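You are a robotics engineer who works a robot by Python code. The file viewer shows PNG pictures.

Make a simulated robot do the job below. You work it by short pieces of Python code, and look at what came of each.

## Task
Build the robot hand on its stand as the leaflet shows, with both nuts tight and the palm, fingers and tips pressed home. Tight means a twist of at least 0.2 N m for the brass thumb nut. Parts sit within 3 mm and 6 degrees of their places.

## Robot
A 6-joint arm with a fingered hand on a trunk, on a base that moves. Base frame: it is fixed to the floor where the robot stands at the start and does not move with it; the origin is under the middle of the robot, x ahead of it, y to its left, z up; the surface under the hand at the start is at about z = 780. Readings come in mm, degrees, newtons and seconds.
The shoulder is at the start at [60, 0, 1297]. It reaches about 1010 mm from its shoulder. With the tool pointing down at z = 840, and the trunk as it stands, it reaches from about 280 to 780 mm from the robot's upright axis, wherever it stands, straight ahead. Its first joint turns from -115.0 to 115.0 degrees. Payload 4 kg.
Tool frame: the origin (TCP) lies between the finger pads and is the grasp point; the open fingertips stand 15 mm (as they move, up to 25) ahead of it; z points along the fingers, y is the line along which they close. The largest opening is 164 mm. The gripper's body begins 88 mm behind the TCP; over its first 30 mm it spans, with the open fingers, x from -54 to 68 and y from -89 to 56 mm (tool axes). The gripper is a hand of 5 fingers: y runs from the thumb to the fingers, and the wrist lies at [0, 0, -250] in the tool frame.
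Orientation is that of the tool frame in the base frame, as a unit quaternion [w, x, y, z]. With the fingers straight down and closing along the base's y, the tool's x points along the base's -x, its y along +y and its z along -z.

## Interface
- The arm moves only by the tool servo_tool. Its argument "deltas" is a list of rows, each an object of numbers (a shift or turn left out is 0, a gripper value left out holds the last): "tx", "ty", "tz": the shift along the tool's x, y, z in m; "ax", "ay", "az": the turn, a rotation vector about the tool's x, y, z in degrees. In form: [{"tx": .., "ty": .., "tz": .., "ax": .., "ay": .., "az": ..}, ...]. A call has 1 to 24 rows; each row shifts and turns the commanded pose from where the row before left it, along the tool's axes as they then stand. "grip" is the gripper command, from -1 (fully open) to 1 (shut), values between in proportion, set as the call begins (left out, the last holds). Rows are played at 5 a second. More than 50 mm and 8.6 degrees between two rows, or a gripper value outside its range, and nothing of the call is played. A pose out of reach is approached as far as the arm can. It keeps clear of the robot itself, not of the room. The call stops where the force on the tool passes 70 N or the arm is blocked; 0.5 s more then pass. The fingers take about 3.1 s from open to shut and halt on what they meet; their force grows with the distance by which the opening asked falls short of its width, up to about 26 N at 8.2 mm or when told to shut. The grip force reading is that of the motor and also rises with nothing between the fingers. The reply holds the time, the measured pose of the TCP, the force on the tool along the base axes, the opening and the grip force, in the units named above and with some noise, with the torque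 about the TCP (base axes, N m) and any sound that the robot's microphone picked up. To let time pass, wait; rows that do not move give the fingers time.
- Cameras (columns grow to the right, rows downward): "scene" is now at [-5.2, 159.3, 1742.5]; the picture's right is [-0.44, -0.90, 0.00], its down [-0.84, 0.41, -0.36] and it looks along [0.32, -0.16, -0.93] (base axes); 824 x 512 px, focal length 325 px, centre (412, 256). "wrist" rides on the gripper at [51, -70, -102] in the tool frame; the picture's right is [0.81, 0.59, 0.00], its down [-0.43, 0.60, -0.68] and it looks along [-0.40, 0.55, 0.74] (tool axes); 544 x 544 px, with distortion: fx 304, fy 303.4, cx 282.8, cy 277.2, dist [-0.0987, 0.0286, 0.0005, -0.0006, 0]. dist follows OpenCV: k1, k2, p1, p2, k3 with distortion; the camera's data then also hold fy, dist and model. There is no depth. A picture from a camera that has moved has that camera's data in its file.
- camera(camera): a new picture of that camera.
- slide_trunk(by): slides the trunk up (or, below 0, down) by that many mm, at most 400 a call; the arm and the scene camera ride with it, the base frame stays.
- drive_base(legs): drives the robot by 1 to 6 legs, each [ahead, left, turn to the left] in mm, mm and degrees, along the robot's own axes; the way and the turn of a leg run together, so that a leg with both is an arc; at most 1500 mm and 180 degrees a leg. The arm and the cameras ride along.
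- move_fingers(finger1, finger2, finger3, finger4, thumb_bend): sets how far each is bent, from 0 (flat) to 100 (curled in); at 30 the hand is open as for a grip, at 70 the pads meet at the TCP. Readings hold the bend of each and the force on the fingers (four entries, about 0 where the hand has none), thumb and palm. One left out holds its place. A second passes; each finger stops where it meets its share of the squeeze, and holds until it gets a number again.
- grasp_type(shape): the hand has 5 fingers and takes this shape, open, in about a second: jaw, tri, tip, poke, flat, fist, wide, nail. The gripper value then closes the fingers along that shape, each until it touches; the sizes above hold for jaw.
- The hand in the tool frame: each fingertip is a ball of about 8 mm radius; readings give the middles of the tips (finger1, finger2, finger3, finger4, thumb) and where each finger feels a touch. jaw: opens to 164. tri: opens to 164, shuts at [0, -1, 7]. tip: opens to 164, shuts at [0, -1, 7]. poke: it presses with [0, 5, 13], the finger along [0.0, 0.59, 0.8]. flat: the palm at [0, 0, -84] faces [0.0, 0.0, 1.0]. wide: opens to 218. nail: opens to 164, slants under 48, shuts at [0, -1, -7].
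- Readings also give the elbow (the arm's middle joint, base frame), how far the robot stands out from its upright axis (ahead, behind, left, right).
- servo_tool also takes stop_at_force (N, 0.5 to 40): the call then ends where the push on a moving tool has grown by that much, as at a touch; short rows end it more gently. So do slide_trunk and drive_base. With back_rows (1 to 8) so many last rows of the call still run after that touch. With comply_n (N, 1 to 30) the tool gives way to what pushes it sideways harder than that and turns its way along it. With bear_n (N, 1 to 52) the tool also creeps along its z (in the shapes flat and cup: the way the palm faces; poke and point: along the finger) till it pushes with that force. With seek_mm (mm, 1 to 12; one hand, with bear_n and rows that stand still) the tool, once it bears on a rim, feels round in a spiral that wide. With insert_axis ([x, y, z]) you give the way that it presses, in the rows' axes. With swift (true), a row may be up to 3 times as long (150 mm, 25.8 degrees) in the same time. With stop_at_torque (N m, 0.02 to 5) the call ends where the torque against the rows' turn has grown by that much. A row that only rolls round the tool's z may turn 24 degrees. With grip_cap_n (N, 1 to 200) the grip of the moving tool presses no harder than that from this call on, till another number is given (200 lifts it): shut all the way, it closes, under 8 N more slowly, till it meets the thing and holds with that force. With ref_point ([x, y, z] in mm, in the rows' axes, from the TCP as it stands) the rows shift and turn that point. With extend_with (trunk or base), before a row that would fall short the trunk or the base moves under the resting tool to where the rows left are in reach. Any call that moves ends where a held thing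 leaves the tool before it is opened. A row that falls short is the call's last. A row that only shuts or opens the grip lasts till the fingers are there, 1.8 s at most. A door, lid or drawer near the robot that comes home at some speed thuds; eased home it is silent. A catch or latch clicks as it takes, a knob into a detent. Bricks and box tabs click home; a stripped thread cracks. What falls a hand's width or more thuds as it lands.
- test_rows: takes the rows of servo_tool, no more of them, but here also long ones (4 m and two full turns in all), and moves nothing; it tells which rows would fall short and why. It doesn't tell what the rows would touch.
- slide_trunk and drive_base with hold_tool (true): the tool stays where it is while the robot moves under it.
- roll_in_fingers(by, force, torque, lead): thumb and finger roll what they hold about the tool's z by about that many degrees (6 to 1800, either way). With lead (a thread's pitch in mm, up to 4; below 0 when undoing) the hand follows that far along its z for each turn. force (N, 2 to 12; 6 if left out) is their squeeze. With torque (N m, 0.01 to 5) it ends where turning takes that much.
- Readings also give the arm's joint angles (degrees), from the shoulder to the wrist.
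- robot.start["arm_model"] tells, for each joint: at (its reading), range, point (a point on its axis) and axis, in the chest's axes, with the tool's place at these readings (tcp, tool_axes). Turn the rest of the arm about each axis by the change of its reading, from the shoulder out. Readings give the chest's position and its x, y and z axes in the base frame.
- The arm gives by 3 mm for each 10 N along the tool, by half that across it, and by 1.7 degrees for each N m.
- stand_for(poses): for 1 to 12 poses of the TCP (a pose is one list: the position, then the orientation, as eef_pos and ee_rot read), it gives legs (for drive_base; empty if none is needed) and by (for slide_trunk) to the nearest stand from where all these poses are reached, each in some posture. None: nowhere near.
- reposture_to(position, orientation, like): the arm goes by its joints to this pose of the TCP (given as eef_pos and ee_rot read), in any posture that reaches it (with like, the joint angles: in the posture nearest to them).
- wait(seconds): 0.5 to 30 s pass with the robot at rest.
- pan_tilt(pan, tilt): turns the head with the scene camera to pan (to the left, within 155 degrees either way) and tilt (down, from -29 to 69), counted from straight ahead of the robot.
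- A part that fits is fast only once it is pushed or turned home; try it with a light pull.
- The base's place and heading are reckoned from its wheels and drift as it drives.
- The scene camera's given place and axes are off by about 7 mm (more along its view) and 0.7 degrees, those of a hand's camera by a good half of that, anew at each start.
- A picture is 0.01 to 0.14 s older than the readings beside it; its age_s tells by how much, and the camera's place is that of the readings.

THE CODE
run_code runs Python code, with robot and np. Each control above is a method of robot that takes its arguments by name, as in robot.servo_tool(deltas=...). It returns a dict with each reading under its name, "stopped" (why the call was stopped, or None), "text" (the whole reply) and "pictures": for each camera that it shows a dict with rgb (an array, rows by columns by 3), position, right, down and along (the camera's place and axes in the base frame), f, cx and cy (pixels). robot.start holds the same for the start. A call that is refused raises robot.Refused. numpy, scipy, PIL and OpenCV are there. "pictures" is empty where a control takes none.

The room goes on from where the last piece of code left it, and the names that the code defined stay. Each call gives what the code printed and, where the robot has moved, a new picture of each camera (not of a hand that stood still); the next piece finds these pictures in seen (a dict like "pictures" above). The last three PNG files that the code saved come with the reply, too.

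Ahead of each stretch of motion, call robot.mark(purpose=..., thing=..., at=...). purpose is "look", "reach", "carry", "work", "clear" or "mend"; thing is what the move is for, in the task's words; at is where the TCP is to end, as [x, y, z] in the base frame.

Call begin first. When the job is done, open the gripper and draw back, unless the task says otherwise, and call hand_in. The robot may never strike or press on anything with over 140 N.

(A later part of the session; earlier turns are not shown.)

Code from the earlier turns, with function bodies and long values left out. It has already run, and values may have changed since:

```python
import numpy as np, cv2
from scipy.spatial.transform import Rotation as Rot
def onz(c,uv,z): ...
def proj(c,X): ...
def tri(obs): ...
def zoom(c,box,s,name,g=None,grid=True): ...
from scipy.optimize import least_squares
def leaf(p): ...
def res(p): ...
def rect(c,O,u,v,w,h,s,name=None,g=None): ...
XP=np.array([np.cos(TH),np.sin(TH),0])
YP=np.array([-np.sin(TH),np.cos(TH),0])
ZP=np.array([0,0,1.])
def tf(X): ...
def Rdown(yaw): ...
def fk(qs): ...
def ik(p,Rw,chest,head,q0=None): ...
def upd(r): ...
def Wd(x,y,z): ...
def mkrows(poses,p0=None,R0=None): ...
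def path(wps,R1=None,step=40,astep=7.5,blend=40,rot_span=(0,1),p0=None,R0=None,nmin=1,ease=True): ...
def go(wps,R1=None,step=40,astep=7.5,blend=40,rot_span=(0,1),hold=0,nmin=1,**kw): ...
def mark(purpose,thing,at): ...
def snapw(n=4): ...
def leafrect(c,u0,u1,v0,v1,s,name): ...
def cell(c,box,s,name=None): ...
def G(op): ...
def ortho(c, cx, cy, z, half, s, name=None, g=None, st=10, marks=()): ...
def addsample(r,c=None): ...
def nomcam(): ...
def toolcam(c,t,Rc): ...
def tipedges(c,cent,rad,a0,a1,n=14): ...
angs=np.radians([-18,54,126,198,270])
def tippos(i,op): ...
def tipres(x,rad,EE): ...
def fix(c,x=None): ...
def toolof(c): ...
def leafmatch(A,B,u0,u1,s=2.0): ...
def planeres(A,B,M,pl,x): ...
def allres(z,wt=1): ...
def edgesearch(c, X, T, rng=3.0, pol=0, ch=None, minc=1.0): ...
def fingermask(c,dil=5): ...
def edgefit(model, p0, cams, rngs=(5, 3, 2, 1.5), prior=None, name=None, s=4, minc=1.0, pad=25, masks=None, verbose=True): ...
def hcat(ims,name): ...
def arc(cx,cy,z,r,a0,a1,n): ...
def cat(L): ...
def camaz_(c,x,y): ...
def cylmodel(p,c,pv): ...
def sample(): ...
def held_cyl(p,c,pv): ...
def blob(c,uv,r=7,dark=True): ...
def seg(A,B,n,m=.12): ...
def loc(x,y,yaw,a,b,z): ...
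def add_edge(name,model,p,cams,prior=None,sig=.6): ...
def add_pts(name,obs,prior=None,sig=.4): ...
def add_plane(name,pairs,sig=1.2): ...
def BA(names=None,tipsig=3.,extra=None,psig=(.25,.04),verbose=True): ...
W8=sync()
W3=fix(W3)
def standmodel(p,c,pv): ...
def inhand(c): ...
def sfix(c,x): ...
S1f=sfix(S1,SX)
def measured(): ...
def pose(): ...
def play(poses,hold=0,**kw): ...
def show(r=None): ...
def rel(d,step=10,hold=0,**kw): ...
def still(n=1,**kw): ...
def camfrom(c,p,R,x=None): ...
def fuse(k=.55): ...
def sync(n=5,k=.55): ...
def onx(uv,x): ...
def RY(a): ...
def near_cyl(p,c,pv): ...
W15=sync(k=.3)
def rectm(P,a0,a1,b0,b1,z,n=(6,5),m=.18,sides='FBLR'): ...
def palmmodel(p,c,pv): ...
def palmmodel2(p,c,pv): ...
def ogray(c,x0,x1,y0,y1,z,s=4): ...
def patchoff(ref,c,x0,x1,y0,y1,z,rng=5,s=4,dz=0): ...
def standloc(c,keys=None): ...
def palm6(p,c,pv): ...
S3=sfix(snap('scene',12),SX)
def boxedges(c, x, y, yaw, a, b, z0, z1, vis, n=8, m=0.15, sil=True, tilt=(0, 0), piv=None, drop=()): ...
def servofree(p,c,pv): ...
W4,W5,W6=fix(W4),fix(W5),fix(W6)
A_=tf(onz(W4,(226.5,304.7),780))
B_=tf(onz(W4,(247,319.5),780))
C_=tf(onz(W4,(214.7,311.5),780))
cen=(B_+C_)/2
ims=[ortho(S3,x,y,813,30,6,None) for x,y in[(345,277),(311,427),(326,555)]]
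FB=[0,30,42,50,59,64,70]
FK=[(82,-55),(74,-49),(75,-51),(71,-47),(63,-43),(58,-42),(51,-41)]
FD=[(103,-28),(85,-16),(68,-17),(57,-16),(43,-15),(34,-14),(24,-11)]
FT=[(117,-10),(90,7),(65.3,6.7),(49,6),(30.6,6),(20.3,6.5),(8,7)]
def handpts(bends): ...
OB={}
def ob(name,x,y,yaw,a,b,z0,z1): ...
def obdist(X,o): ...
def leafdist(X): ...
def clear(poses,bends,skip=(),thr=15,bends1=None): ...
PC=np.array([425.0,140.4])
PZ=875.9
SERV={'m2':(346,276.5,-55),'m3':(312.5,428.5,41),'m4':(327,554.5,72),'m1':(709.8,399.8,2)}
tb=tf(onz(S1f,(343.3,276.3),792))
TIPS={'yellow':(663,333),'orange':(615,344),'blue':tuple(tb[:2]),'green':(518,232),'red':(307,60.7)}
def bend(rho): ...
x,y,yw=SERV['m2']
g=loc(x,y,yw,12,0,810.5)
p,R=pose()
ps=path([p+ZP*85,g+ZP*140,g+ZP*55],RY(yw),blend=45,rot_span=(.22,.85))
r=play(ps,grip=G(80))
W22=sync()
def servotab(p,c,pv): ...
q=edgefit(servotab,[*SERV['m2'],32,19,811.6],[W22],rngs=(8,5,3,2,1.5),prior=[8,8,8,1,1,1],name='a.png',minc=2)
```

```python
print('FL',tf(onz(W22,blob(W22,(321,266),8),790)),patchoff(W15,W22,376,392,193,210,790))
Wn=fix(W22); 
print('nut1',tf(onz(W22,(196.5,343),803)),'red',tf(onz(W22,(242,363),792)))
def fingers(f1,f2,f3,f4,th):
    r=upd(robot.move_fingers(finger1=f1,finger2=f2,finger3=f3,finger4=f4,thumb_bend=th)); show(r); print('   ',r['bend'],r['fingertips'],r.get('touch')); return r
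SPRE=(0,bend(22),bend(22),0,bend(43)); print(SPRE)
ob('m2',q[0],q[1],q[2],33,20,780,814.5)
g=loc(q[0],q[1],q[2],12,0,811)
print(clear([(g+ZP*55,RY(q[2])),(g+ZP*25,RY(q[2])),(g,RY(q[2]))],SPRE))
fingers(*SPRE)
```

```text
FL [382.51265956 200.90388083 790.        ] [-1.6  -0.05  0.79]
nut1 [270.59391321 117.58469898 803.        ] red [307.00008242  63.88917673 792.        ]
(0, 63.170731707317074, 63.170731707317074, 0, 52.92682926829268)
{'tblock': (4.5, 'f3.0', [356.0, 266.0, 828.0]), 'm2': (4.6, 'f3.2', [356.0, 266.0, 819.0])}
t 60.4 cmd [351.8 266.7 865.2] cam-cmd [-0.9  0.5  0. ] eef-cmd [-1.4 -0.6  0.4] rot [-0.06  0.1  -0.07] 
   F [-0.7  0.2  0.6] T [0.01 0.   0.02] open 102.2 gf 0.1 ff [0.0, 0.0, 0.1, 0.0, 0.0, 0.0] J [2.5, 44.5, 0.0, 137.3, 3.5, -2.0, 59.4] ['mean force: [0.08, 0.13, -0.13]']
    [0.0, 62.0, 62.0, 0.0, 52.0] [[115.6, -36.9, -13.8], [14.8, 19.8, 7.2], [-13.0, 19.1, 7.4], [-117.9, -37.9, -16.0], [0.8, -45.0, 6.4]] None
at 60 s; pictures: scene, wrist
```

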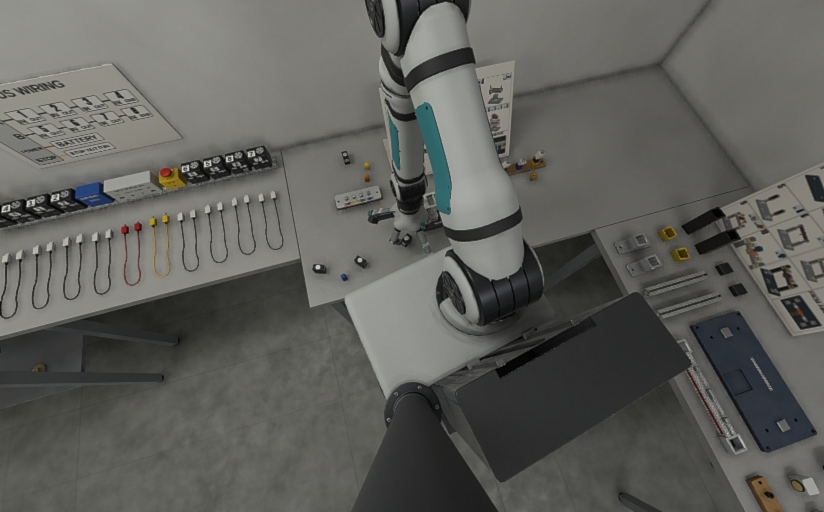

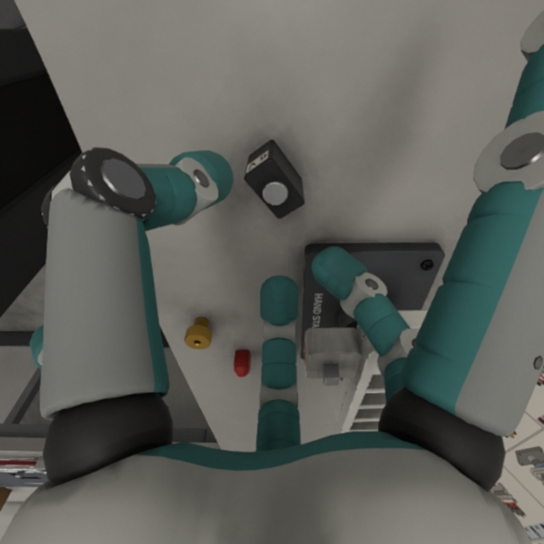

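```python
p,R=pose()
ps=path([g+ZP*35,g],RY(q[2]),step=12,blend=10,rot_span=(0,.4))
r=play(ps,stop_at_force=4,grip_cap_n=12); show(r)
W23=sync()
q2=edgefit(servotab,q,[W23],rngs=(5,3,2,1.5),prior=[8,8,8,.3,.3,.3],name='a.png',minc=2)
p,R=pose(); print('servo in tool',R.T@(Wd(q2[0],q2[1],812)-p))
```

```text
t 62.9 cmd [355.9 266.3 811. ] cam-cmd [0.8 0.5 0.5] eef-cmd [ 1.8 -1.4  0. ] rot [-0.2   0.04 -0.02] 
   F [-1.1 -0.1 -0.3] T [ 0.03  0.04 -0.02] open 98.9 gf 0.1 ff [0.0, 0.0, 0.0, 0.0, 0.0, 0.0] J [2.8, 54.9, 0.0, 131.2, 1.1, -6.3, 61.6] []
fit [348.93 277.05 -54.62  31.61  17.88 812.9 ] rms 0.31 med 0.12 n 42
servo in tool [ 2.53185232e-03 -1.33941236e+01 -8.94650129e-01]
at 63 s; pictures: scene, wrist, a.png
```

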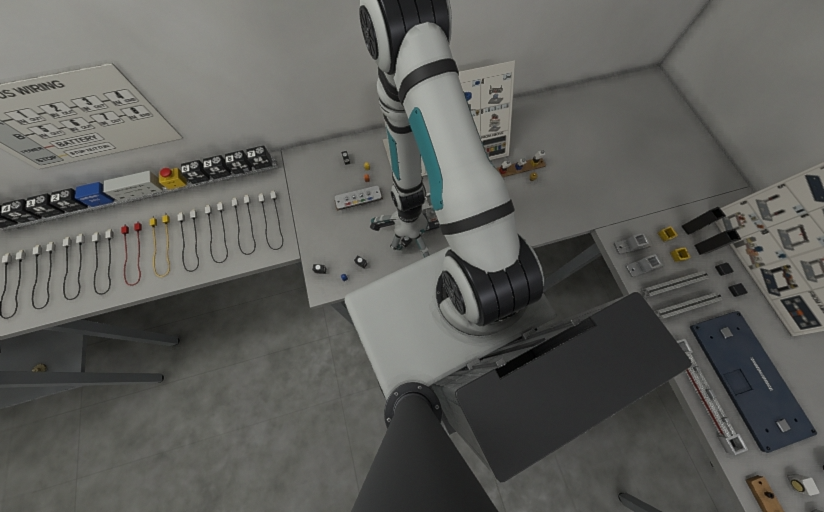

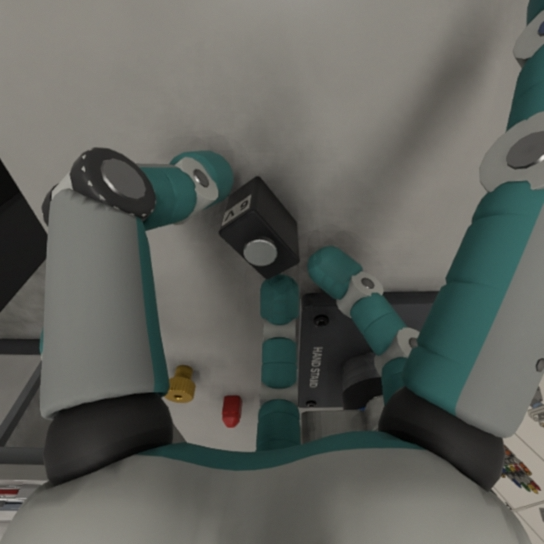

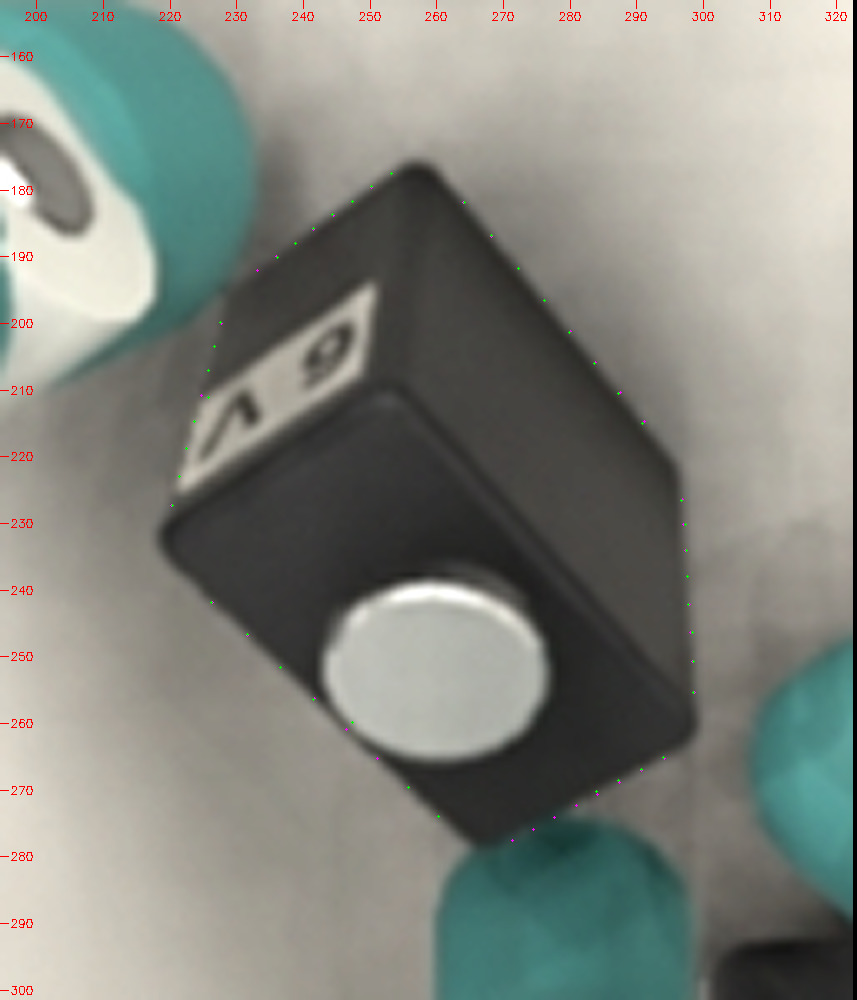

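```python
r=fingers(0,71.5,71.5,0,59.5)
W24=sync(k=.3)
q2=edgefit(servotab,q2,[W24],rngs=(4,3,2,1.5),prior=[8,8,8,.1,.1,.1],name='a.png',minc=2)
p,R=pose(); print('servo in tool',R.T@(Wd(q2[0],q2[1],812)-p))
```

```text
t 64.2 cmd [356.6 266.1 811.1] cam-cmd [-0.1 -1.4  2.5] eef-cmd [-1.  -0.8  0.9] rot [-0.12  0.11 -0.13] 
   F [0.2 0.3 2.9] T [ 0.    0.   -0.01] open 98.5 gf 6.2 ff [0.0, 2.7, 2.6, 0.0, 6.0, 0.0] J [2.8, 54.7, 0.0, 131.3, 1.1, -6.3, 61.6] ['mean force: [-0.17, 0.13, 0.67]']
    [0.0, 64.0, 64.0, 0.0, 59.0] [[111.2, -35.9, -10.8], [9.3, 15.3, 8.5], [-10.4, 14.2, 9.0], [-112.3, -35.8, -10.8], [-0.2, -29.6, 6.8]] [None, [8.8, 7.5, 8.0], [-10.1, 8.7, 7.6], None, [-0.1, -26.0, 7.4]]
fit [349.74 275.78 -50.52  31.62  17.88 812.9 ] rms 0.54 med 0.3 n 20
servo in tool [  0.27964952 -12.06926648  -0.39690494]
at 64 s; pictures: scene, wrist, a.png
```

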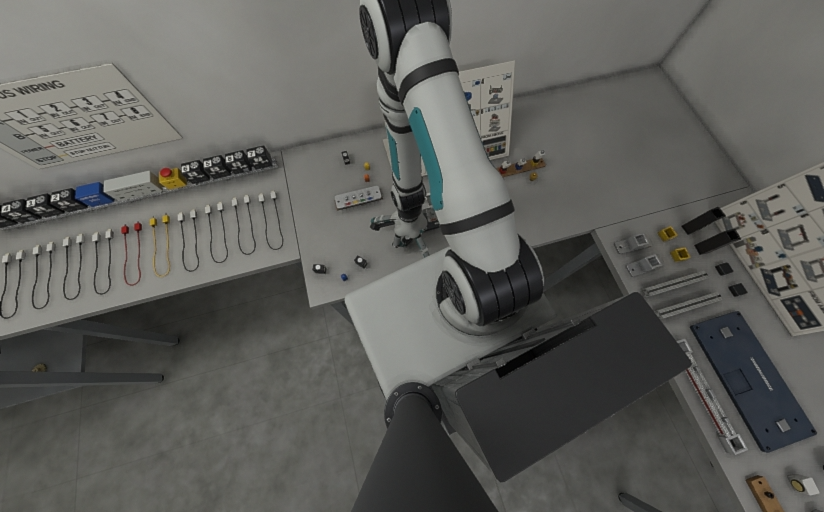

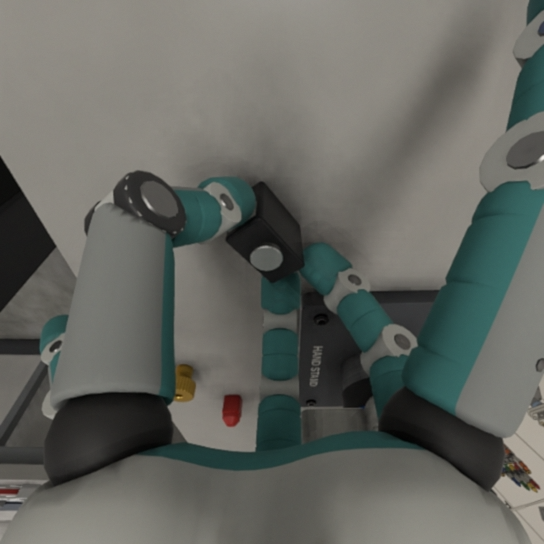

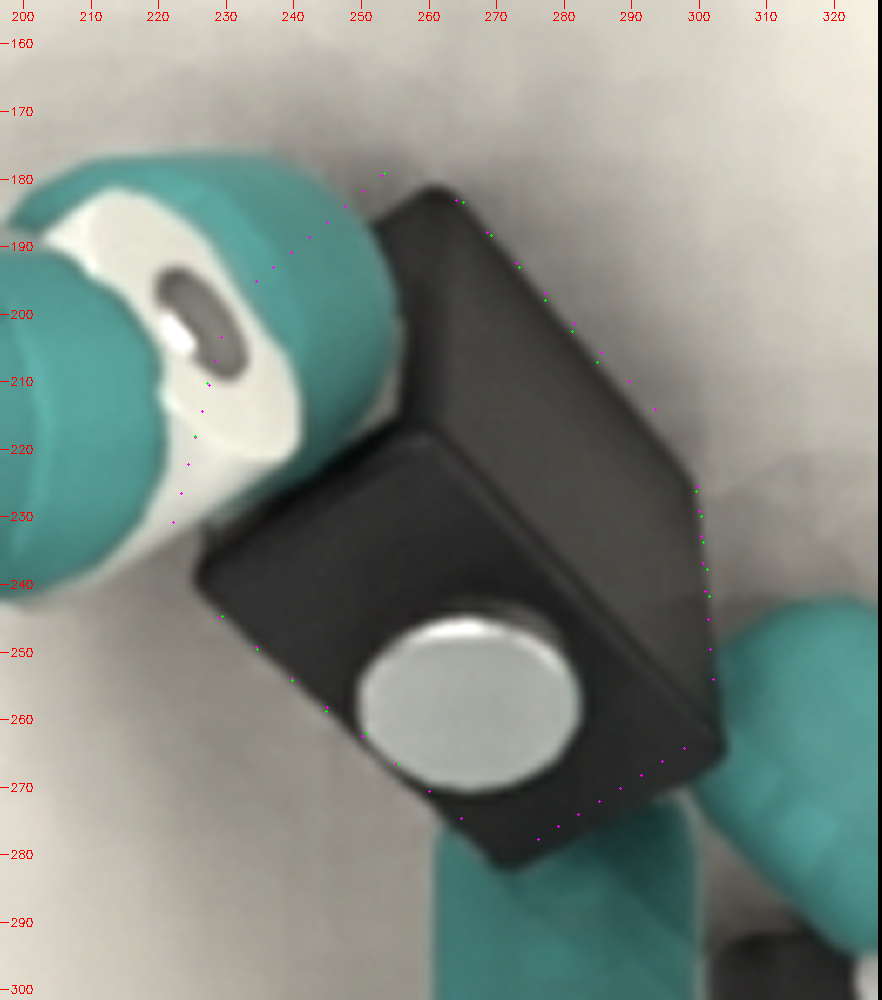

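```python
def frame(p):  # x,y,z,yaw,tx,ty  -> origin, rotation (columns: front-back a, left b, up)
    Rr=Rot.from_rotvec(np.radians(p[4])*XP+np.radians(p[5])*YP).as_matrix()@Rot.from_euler('z',p[3],degrees=True).as_matrix()@np.stack([XP,YP,ZP],1)
    return Wd(p[0],p[1],p[2]),Rr
def redge(c,O,Rr,A,B,out,rr,n=8,m=.1):
    A=O+Rr@np.array(A,float);B=O+Rr@np.array(B,float); X,T=seg(A,B,n,m)
    if rr:
        N=np.cross(T,X-c['position']); N/=np.linalg.norm(N,axis=1,keepdims=True); N*=np.sign(N@(Rr@np.array(out,float)))[:,None]; X=X+rr*N
    return X,T
def circ(O,Rr,cen,r,a0=0,a1=345,n=24):
    a=np.radians(np.linspace(a0,a1,n)); X=O+(np.array(cen,float)+np.c_[r*np.cos(a),r*np.sin(a),0*a])@Rr.T
    return X,np.c_[-np.sin(a),np.cos(a),0*a]@Rr.T
def servoedges(c,p6,d,held=False):
    a,b,h,hx,hz,hr=d; rr=1.5; O,Rr=frame(p6); A,B=a/2-rr,b/2-rr; zt=-rr; zb=-h+rr
    L=[redge(c,O,Rr,(-A,-B,zt),(-A*.1,-B,zt),(0,-1,1),rr,6),redge(c,O,Rr,(A*.7,-B,zt),(A,-B,zt),(0,-1,1),rr,2),redge(c,O,Rr,(A,-B,zt),(A,B,zt),(1,0,1),rr,8),
       redge(c,O,Rr,(A,B,zt),(A,B,zb),(1,1,0),rr,10),redge(c,O,Rr,(-A,B,zb),(A,B,zb),(0,1,-1),rr,12),circ(O,Rr,(hx,0,hz),hr,-170,110,20)]
    if not held: L+=[redge(c,O,Rr,(-A,-B,zb),(-A,B,zb),(-1,0,-1),rr,8),redge(c,O,Rr,(-A,-B,zb),(-A,-B,zb+h*.45),(-1,-1,0),rr,5)]
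    else: L+=[redge(c,O,Rr,(-A,B*.6,zb),(-A,B,zb),(-1,0,-1),rr,3)]
    return cat(L)
def nomask(c): c['_m']=np.zeros(c['rgb'].shape[:2],bool); return c
nomask(W23);nomask(W22)
def mdl(p,c,pv):
    k=0 if c is W22 else 1
    return servoedges(c,[p[2*k],p[2*k+1],779.9+p[7],p[4],0,0],p[5:11])
sv=edgefit(mdl,[349,276.2,349,277,-55,32.5,19,33.5,1.5,2.5,7],[W22,W23],rngs=(4,3,2,1.5),prior=[5]*11,name='a.png',minc=2)
SD=sv[5:11]
def servoheld(p,c,pv): return servoedges(c,p,SD,True)
def fitheld(c,x=0,y=-10,z=2,yaw=0,name='b.png'):
    p,R=toolof(c); t=tf(p+R@np.array([x,y,-z])); ty=np.degrees(np.arctan2(R[:,1]@YP,R[:,1]@XP))
    q=edgefit(servoheld,[*t,ty+yaw,0,0],[nomask(c)],rngs=(7,5,3,2,1.5),prior=[5,5,3,5,3,3],name=name,minc=1.5)
    O,Rr=frame(q); print('  top in tool',(R.T@(O-p)).round(2),'yaw',round(q[3]-ty,2),'bottom',tf(O-Rr[:,2]*SD[2]).round(2)); return q
fitheld(W24);
```

```text
fit [ 3.4896e+02  2.7587e+02  3.4880e+02  2.7674e+02 -5.4990e+01  3.2890e+01
  1.9190e+01  3.2740e+01  1.5000e-01  2.3000e+00  6.9100e+00] rms 0.29 med 0.2 n 140
fit [350.91 272.79 812.29 -55.08   1.57   1.08] rms 0.15 med 0.1 n 61
  top in tool [-0.48 -8.95 -0.68] yaw -0.07 bottom [350.29 273.69 779.57]
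at 64 s; pictures: a.png, b.png
```

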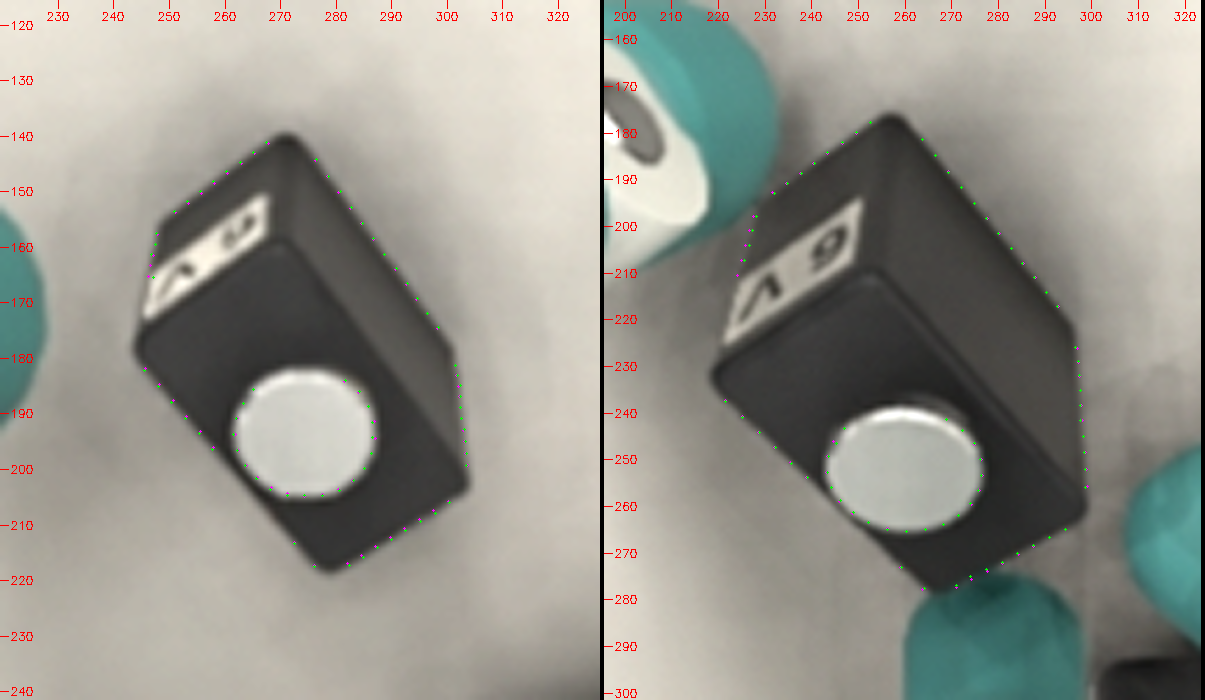

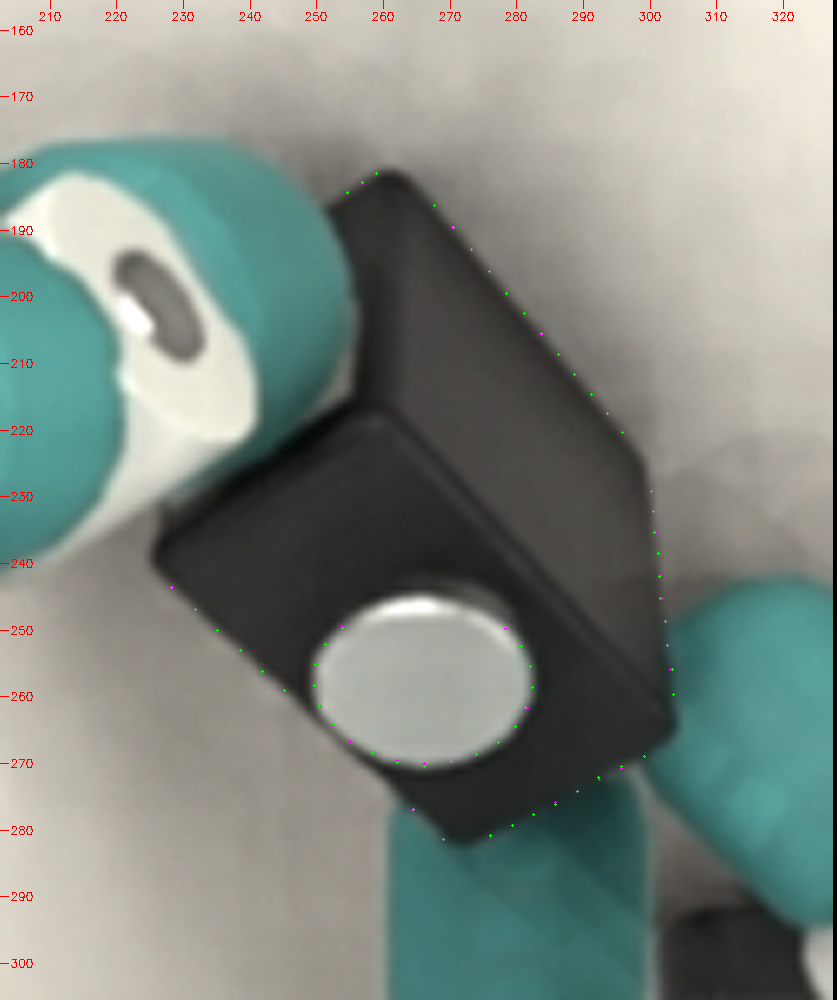

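```python
PIT=24.75
def pocket(k): return PC+np.array([0,(k-1.5)*PIT])
def heldpts(poses,box,skip=()):
    # box: centre (tool), half sizes (tool)
    c,h=map(np.array,box); G_=np.array([[i,j,k] for i in(-1,0,1) for j in(-1,0,1) for k in(-1,0,1)])*h+c; res={}
    for i in range(len(poses)-1):
        for t in np.linspace(0,1,4):
            p=poses[i][0]*(1-t)+poses[i+1][0]*t; X=p+G_@poses[i][1].T
            for k in list(OB)+['leaflet']:
                if k in skip: continue
                d=(leafdist(X) if k=='leaflet' else obdist(X,OB[k])).min()
                if d<15 and(k not in res or d<res[k][0]): res[k]=(round(float(d),1),tf(p).round(0).tolist())
    return res
OB.pop('m2')
k=0; hv=Wd(pocket(k)[0]+9,pocket(k)[1]+.4,914); p,R=pose()
ps=path([p+ZP*150,hv+ZP*50,hv],RY(0),blend=45,rot_span=(.3,.85),step=38)
print(clear([pose()]+ps,[0,64,64,0,59]),heldpts([pose()]+ps,((0,-9,16),(10,17,17))))
```

```text
{'tblock': (4.3, 'f3.0', [356.0, 266.0, 833.0]), 'postR': (14.6, 'f3.2', [434.0, 104.0, 923.0]), 'postL': (14.0, 'f1.2', [434.0, 104.0, 914.0])} {'postR': (13.8, [434.0, 104.0, 914.0]), 'palm': (5.0, [434.0, 104.0, 914.0])}
at 64 s; pictures: none, as the robot has not moved
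```

```python
mark('carry','servo',hv-ZP*17)
r=play(ps); show(r); print(r['bend'],r['fingertips'],r.get('touch'))
W25=sync(); qh=fitheld(W25)
print(standloc(W25))
ortho(W25,420,135,PZ,(45,75),7,'a.png');
```

```text
t 67.8 cmd [434.  103.7 914. ] cam-cmd [ 0.7 -0.3 -1.1] eef-cmd [-0.2  0.1 -2.2] rot [ 0.15  0.36 -0.09] 
   F [ 0.3 -0.  -1.4] T [-0.   -0.03 -0.02] open 98.6 gf 6.6 ff [0.1, 3.1, 3.2, 0.0, 6.3, 0.0] J [28.2, 40.0, 0.0, 124.6, 1.2, 15.6, -18.9] []
[0.0, 63.0, 63.0, 0.0, 60.0] [[111.2, -35.9, -10.8], [9.2, 16.7, 10.1], [-10.8, 16.1, 9.8], [-112.3, -35.8, -10.8], [0.3, -28.6, 6.9]] [None, [9.1, 11.1, 10.2], [-10.2, 9.9, 10.3], None, [0.4, -23.5, 6.4]]
fit [ 4.2478e+02  1.0596e+02  9.1852e+02 -4.7000e+00  8.6000e-01  1.0650e+01] rms 0.61 med 0.43 n 58
  top in tool [ 2.35 -9.38 -5.41] yaw -4.75 bottom [418.73 106.45 886.34]
{'FL': array([-2.73,  5.  ,  0.06]), 'FR': array([ 0.73, -1.63,  0.94]), 'BL': array([-5.  , -1.21,  0.59]), 'HAND': array([ 0.74, -1.58,  0.95]), 'TAND': array([ 0.71, -1.7 ,  0.98]), 'cornerFL': array([ 4.45, -4.19,  0.07])}
at 68 s; pictures: scene, wrist, b.png, a.png
```

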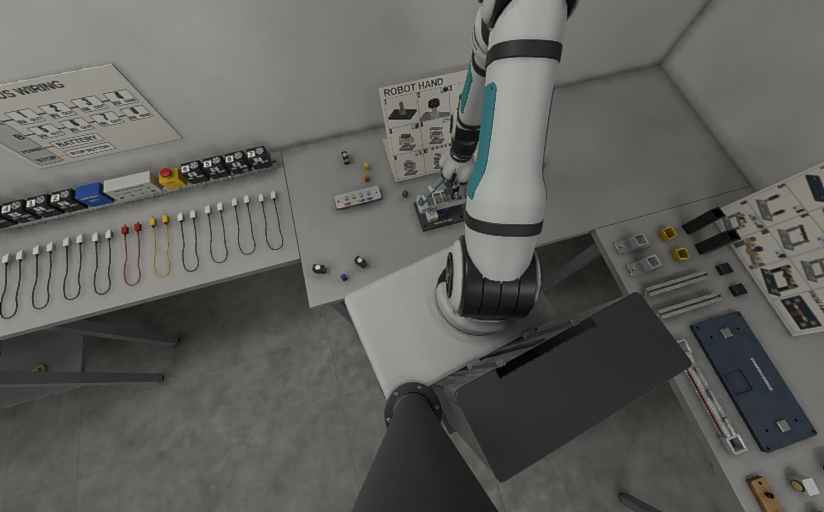

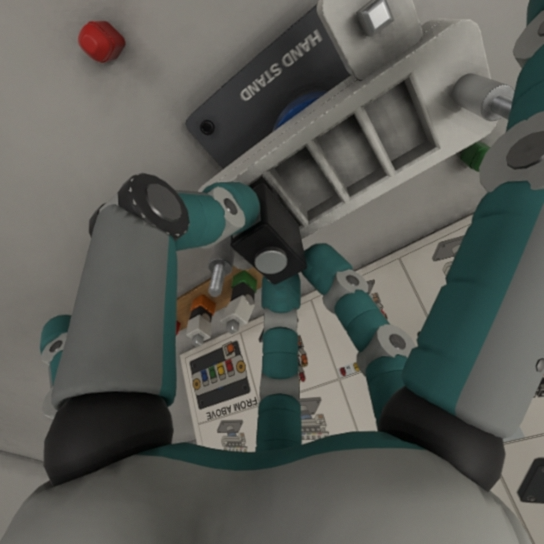

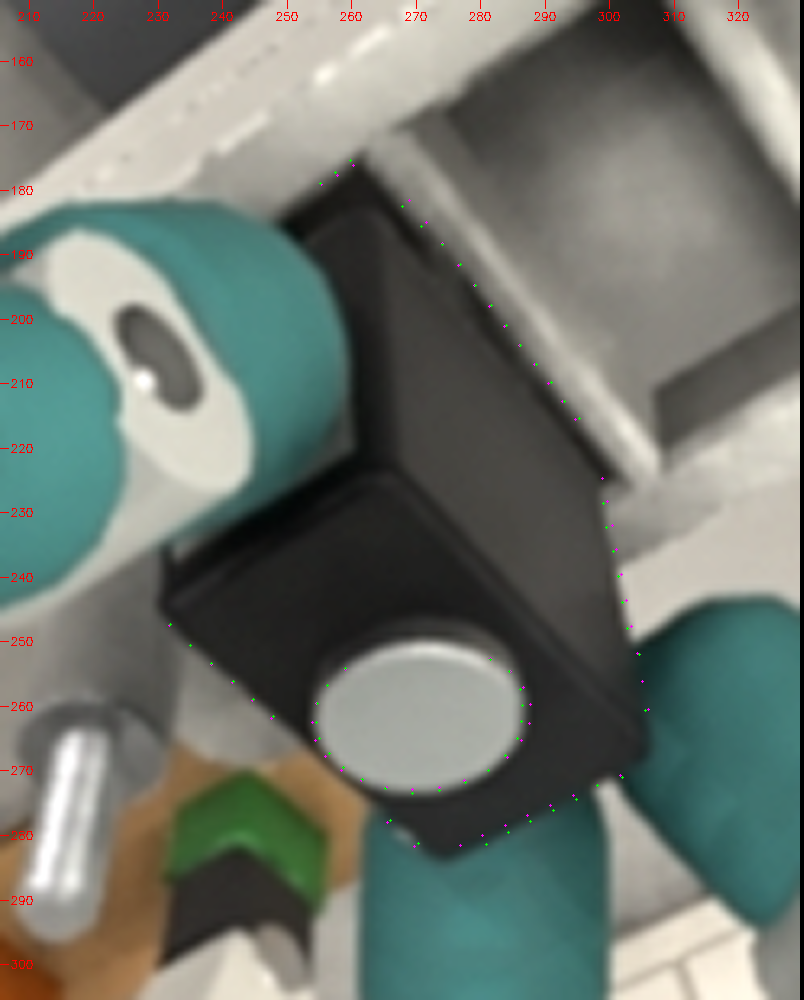

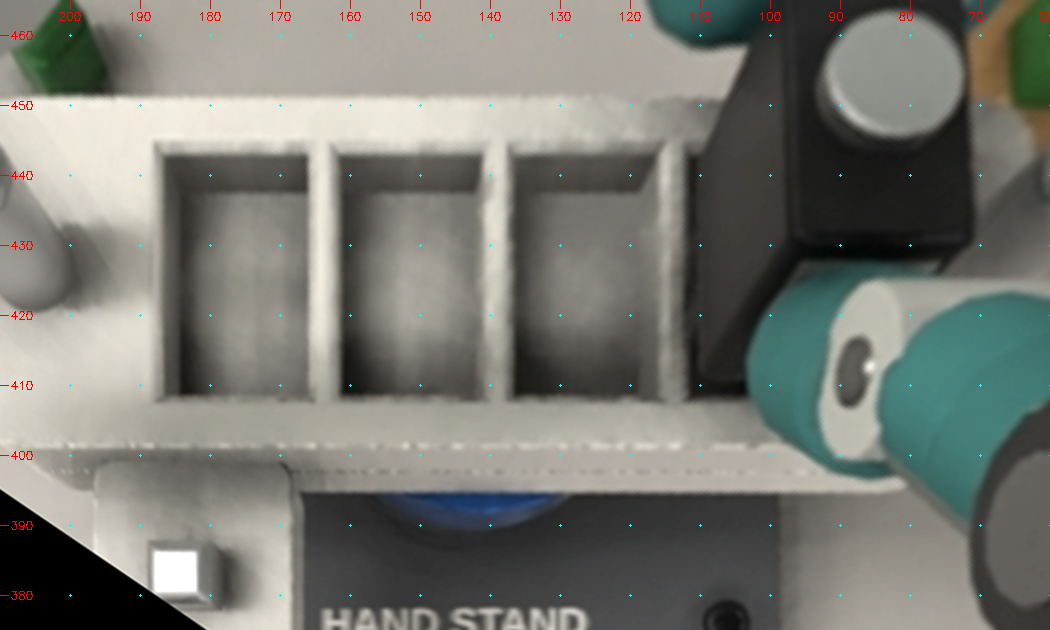

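```python
def fitheld(c,x=0,y=-10,z=2,yaw=0,tilt=(0,0),name='b.png',rngs=(3,2,1.5,1.2),minc=.5):
    p,R=toolof(c); t=tf(p+R@np.array([x,y,-z])); ty=np.degrees(np.arctan2(R[:,1]@YP,R[:,1]@XP))
    q=edgefit(servoheld,[*t,ty+yaw,*tilt],[nomask(c)],rngs=rngs,prior=[5,5,3,5,4,4],name=name,minc=minc)
    O,Rr=frame(q); print('  top in tool',(R.T@(O-p)).round(2),'yaw',round(q[3]-ty,2),'bottom',tf(O-Rr[:,2]*SD[2]).round(2)); return q
def ptfit(c,pts3,uvs,p0,prior):
    f_=lambda p:np.r_[(proj(c,frame(p)[0]+np.array(pts3)@frame(p)[1].T)-np.array(uvs)).ravel()/.7,(p-p0)/np.array(prior)]
    r=least_squares(f_,p0); print(r.x.round(2),r.fun[:2*len(uvs)].round(1)); return r.x
qh=fitheld(W25,-.5,-6.3,0,0,(0,5))
def palmvis(ks,lim=(-55,50)):
    def m(p,c,pv):
        P=lambda a,b,z:loc(p[0],p[1],p[2],a,b,z); z=p[3]; L=[]
        for k in ks: L+=rectm(P,-17.22,17.22,(k-1.5)*PIT-10.35,(k-1.5)*PIT+10.35,z)
        L+=[seg(P(24.5,lim[0],z),P(24.5,lim[1],z),16),seg(P(-24.5,max(lim[0],-25),z),P(-24.5,lim[1],z),14)]
        return cat(L)
    return m
qp=edgefit(palmvis([1,2,3],(-20,50)),[425.7,138.8,0,PZ],[W25],rngs=(3,2,1.5),prior=[3,3,.3,2],name='a.png')
```

```text
fit [427.42 103.73 914.7   -2.35   2.75   7.42] rms 0.42 med 0.25 n 51
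  top in tool [ 0.1  -6.74 -1.6 ] yaw -2.4 bottom [423.19 105.3  882.27]
fit [ 4.2505e+02  1.3901e+02 -2.0000e-02  8.7769e+02] rms 0.49 med 0.28 n 90
at 68 s; pictures: b.png, a.png
```

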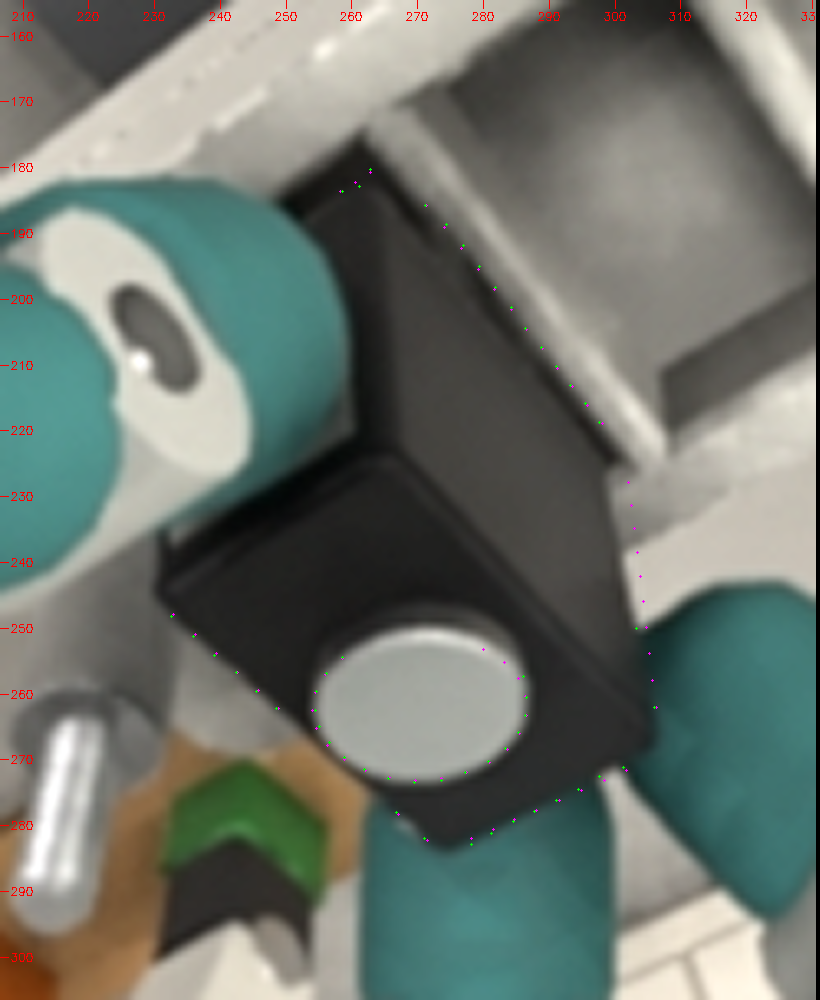

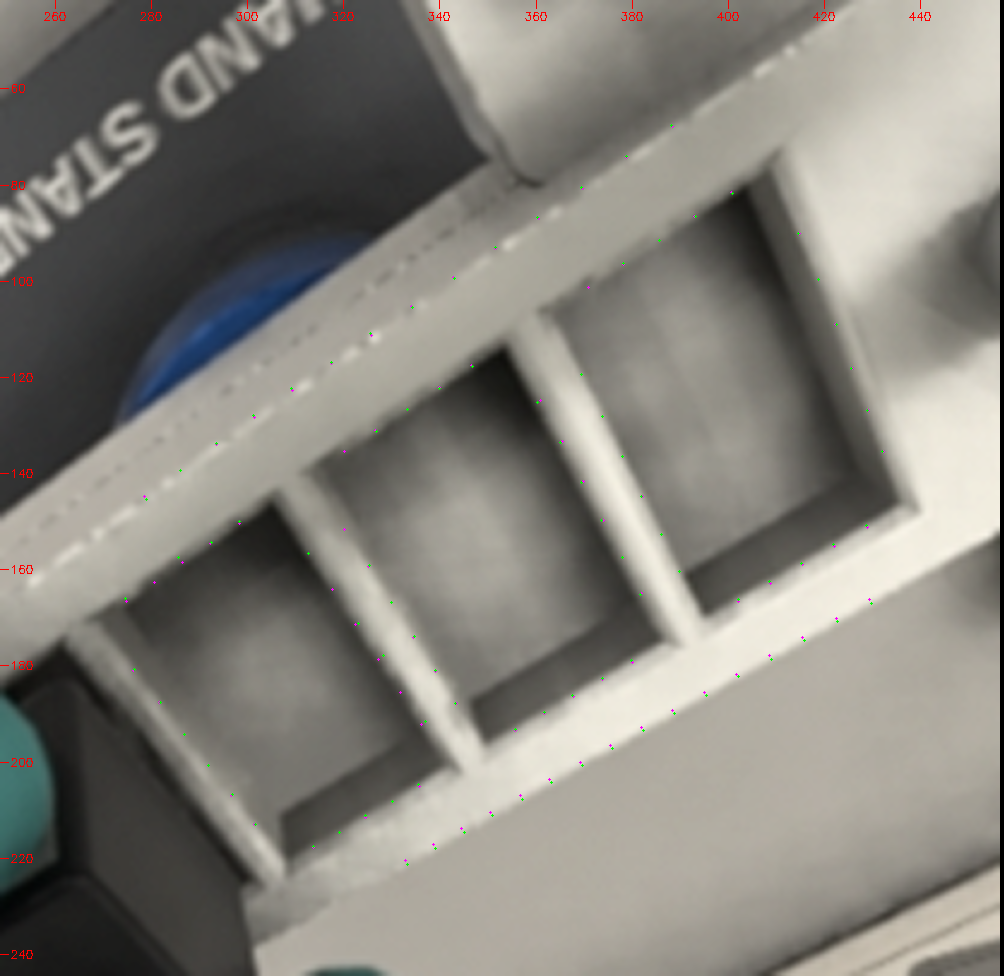

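```python
def servoup(p,c,pv):
    a,b,h,hx,hz,hr=SD; rr=1.5; O,Rr=frame(p); A,B=a/2-rr,b/2-rr; zt=-rr; zb=-h+rr
    return cat([redge(c,O,Rr,(-A,-B,zt),(-A*.1,-B,zt),(0,-1,1),rr,8),redge(c,O,Rr,(A*.7,-B,zt),(A,-B,zt),(0,-1,1),rr,2),redge(c,O,Rr,(A,-B,zt),(A,B,zt),(1,0,1),rr,10),
       redge(c,O,Rr,(A,B,zt),(A,B,zb),(1,1,0),rr,16),circ(O,Rr,(hx,0,hz),hr,-150,90,20)])
def fitheld(c,x=0,y=-10,z=1,tilt=(0,3),name='b.png'):
    p,R=toolof(c); t=tf(p+R@np.array([x,y,-z])); ty=np.degrees(np.arctan2(R[:,1]@YP,R[:,1]@XP)); nomask(c)
    q=edgefit(servoup,[*t,ty,*tilt],[c],rngs=(7,5,3,2,1.5),prior=[5,5,1,2,1,6],minc=1.)
    q=edgefit(servoheld,q,[c],rngs=(1.5,1.2,1.),prior=[3,3,1,2,1.5,3],name=name,minc=.3)
    O,Rr=frame(q); print('  top in tool',(R.T@(O-p)).round(2),'yaw',round(q[3]-ty,2),'bottom',tf(O-Rr[:,2]*SD[2]).round(2)); return q
qh=fitheld(W25,-.5,-6.3,0.5,(0,6))
```

```text
fit [428.07 103.27 913.5   -1.57  -1.14   6.74] rms 0.25 med 0.13 n 55
fit [427.81 103.48 913.9   -1.91  -1.06   6.98] rms 0.21 med 0.12 n 59
  top in tool [-0.14 -6.34 -0.8 ] yaw -1.96 bottom [423.83 102.88 881.41]
at 68 s; pictures: b.png
```

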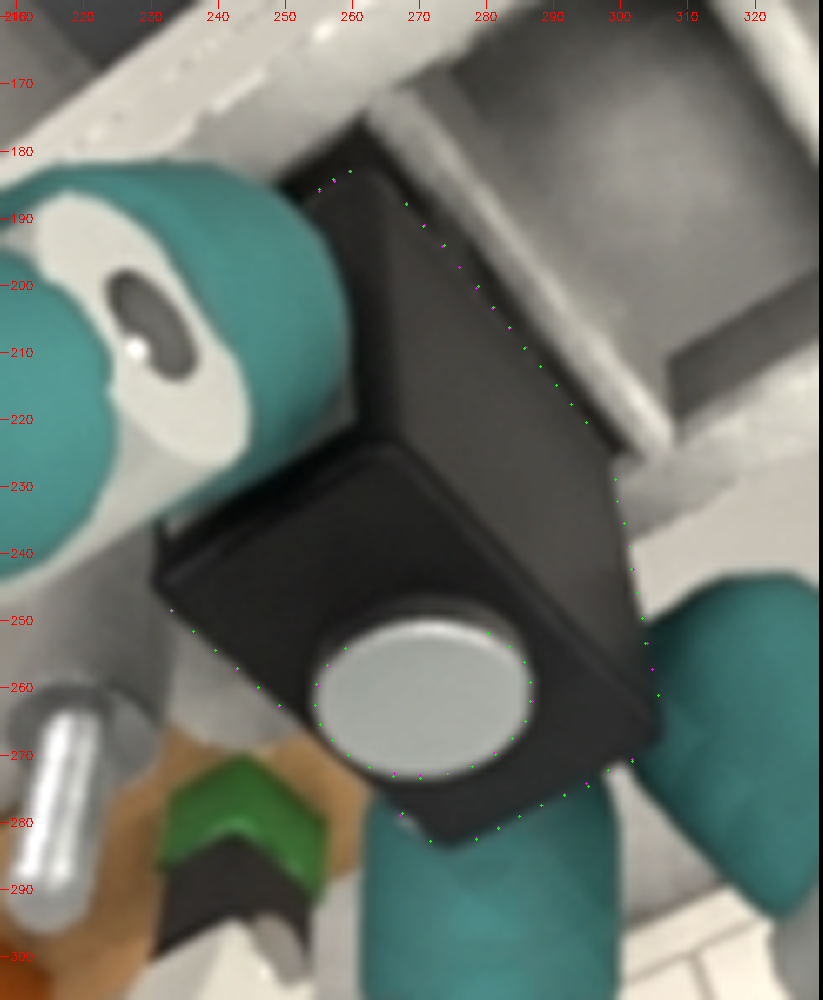

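```python
def aligned(c,q,target):
    # tool pose that brings held frame q to frame target
    p,R=pose(); O,Rr=frame(q); O2,R2=frame(target); D=R2@Rr.T
    return O2+D@(p-O),D@R
tx,ty=425.7,101.6
pa,Ra=aligned(W25,qh,[tx,ty,879.5+32.7,0,0,0]); pb_=pa-ZP*18
print(tf(pa),clear([(pa,Ra),(pb_,Ra)],[0,63,63,0,60]))
```

```text
[432.08625409 101.97405781 912.16752479] {'postR': (14.4, 'f3.2', [432.0, 102.0, 894.0]), 'palm': (-0.3, 'f5.2', [432.0, 102.0, 894.0])}
at 68 s; pictures: none, as the robot has not moved
```

```python
p,R=pose()
ps=path([pa],Ra,step=3,astep=3.6,ease=False)+[(pa-ZP*4.5*i,Ra) for i in range(1,5)]
r=play(ps,stop_at_force=4); show(r)
W26=sync(k=.3); qh=fitheld(W26,-.2,-6.3,.8,(0,0))
qp=edgefit(palmvis([1,2,3],(-20,50)),[425.7,138.8,0,PZ],[W26],rngs=(3,2,1.5),prior=[3,3,.3,2])
```

```text
t 69.4 cmd [432.1 102.  909.9] cam-cmd [-0.4  0.2 -0.5] eef-cmd [-0.9  0.4  0.5] rot [0.22 0.15 0.24] 
   F [ 0.2 -0.6 -0.1] T [0.04 0.01 0.01] open 98.6 gf 6.7 ff [0.1, 3.2, 3.5, 0.0, 7.4, 0.1] J [30.8, 39.1, 0.0, 129.0, 31.9, 7.3, -53.5] ["stopped in row 5: the force on the tool changed by as much as was asked; the commanded pose now lies on the row's line, as far along as the tool got"]
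fit [ 4.2622e+02  1.0149e+02  9.0973e+02  2.9000e-01 -2.0000e-01 -9.0000e-02] rms 0.22 med 0.12 n 56
fit [4.2635e+02 1.0141e+02 9.0960e+02 3.2000e-01 6.0000e-02 3.0000e-02] rms 0.32 med 0.15 n 60
  top in tool [-0.47 -5.56 -0.37] yaw -1.51 bottom [426.33 101.44 876.86]
fit [4.2578e+02 1.3926e+02 1.6000e-01 8.7622e+02] rms 0.57 med 0.34 n 89
at 69 s; pictures: scene, wrist, b.png
```

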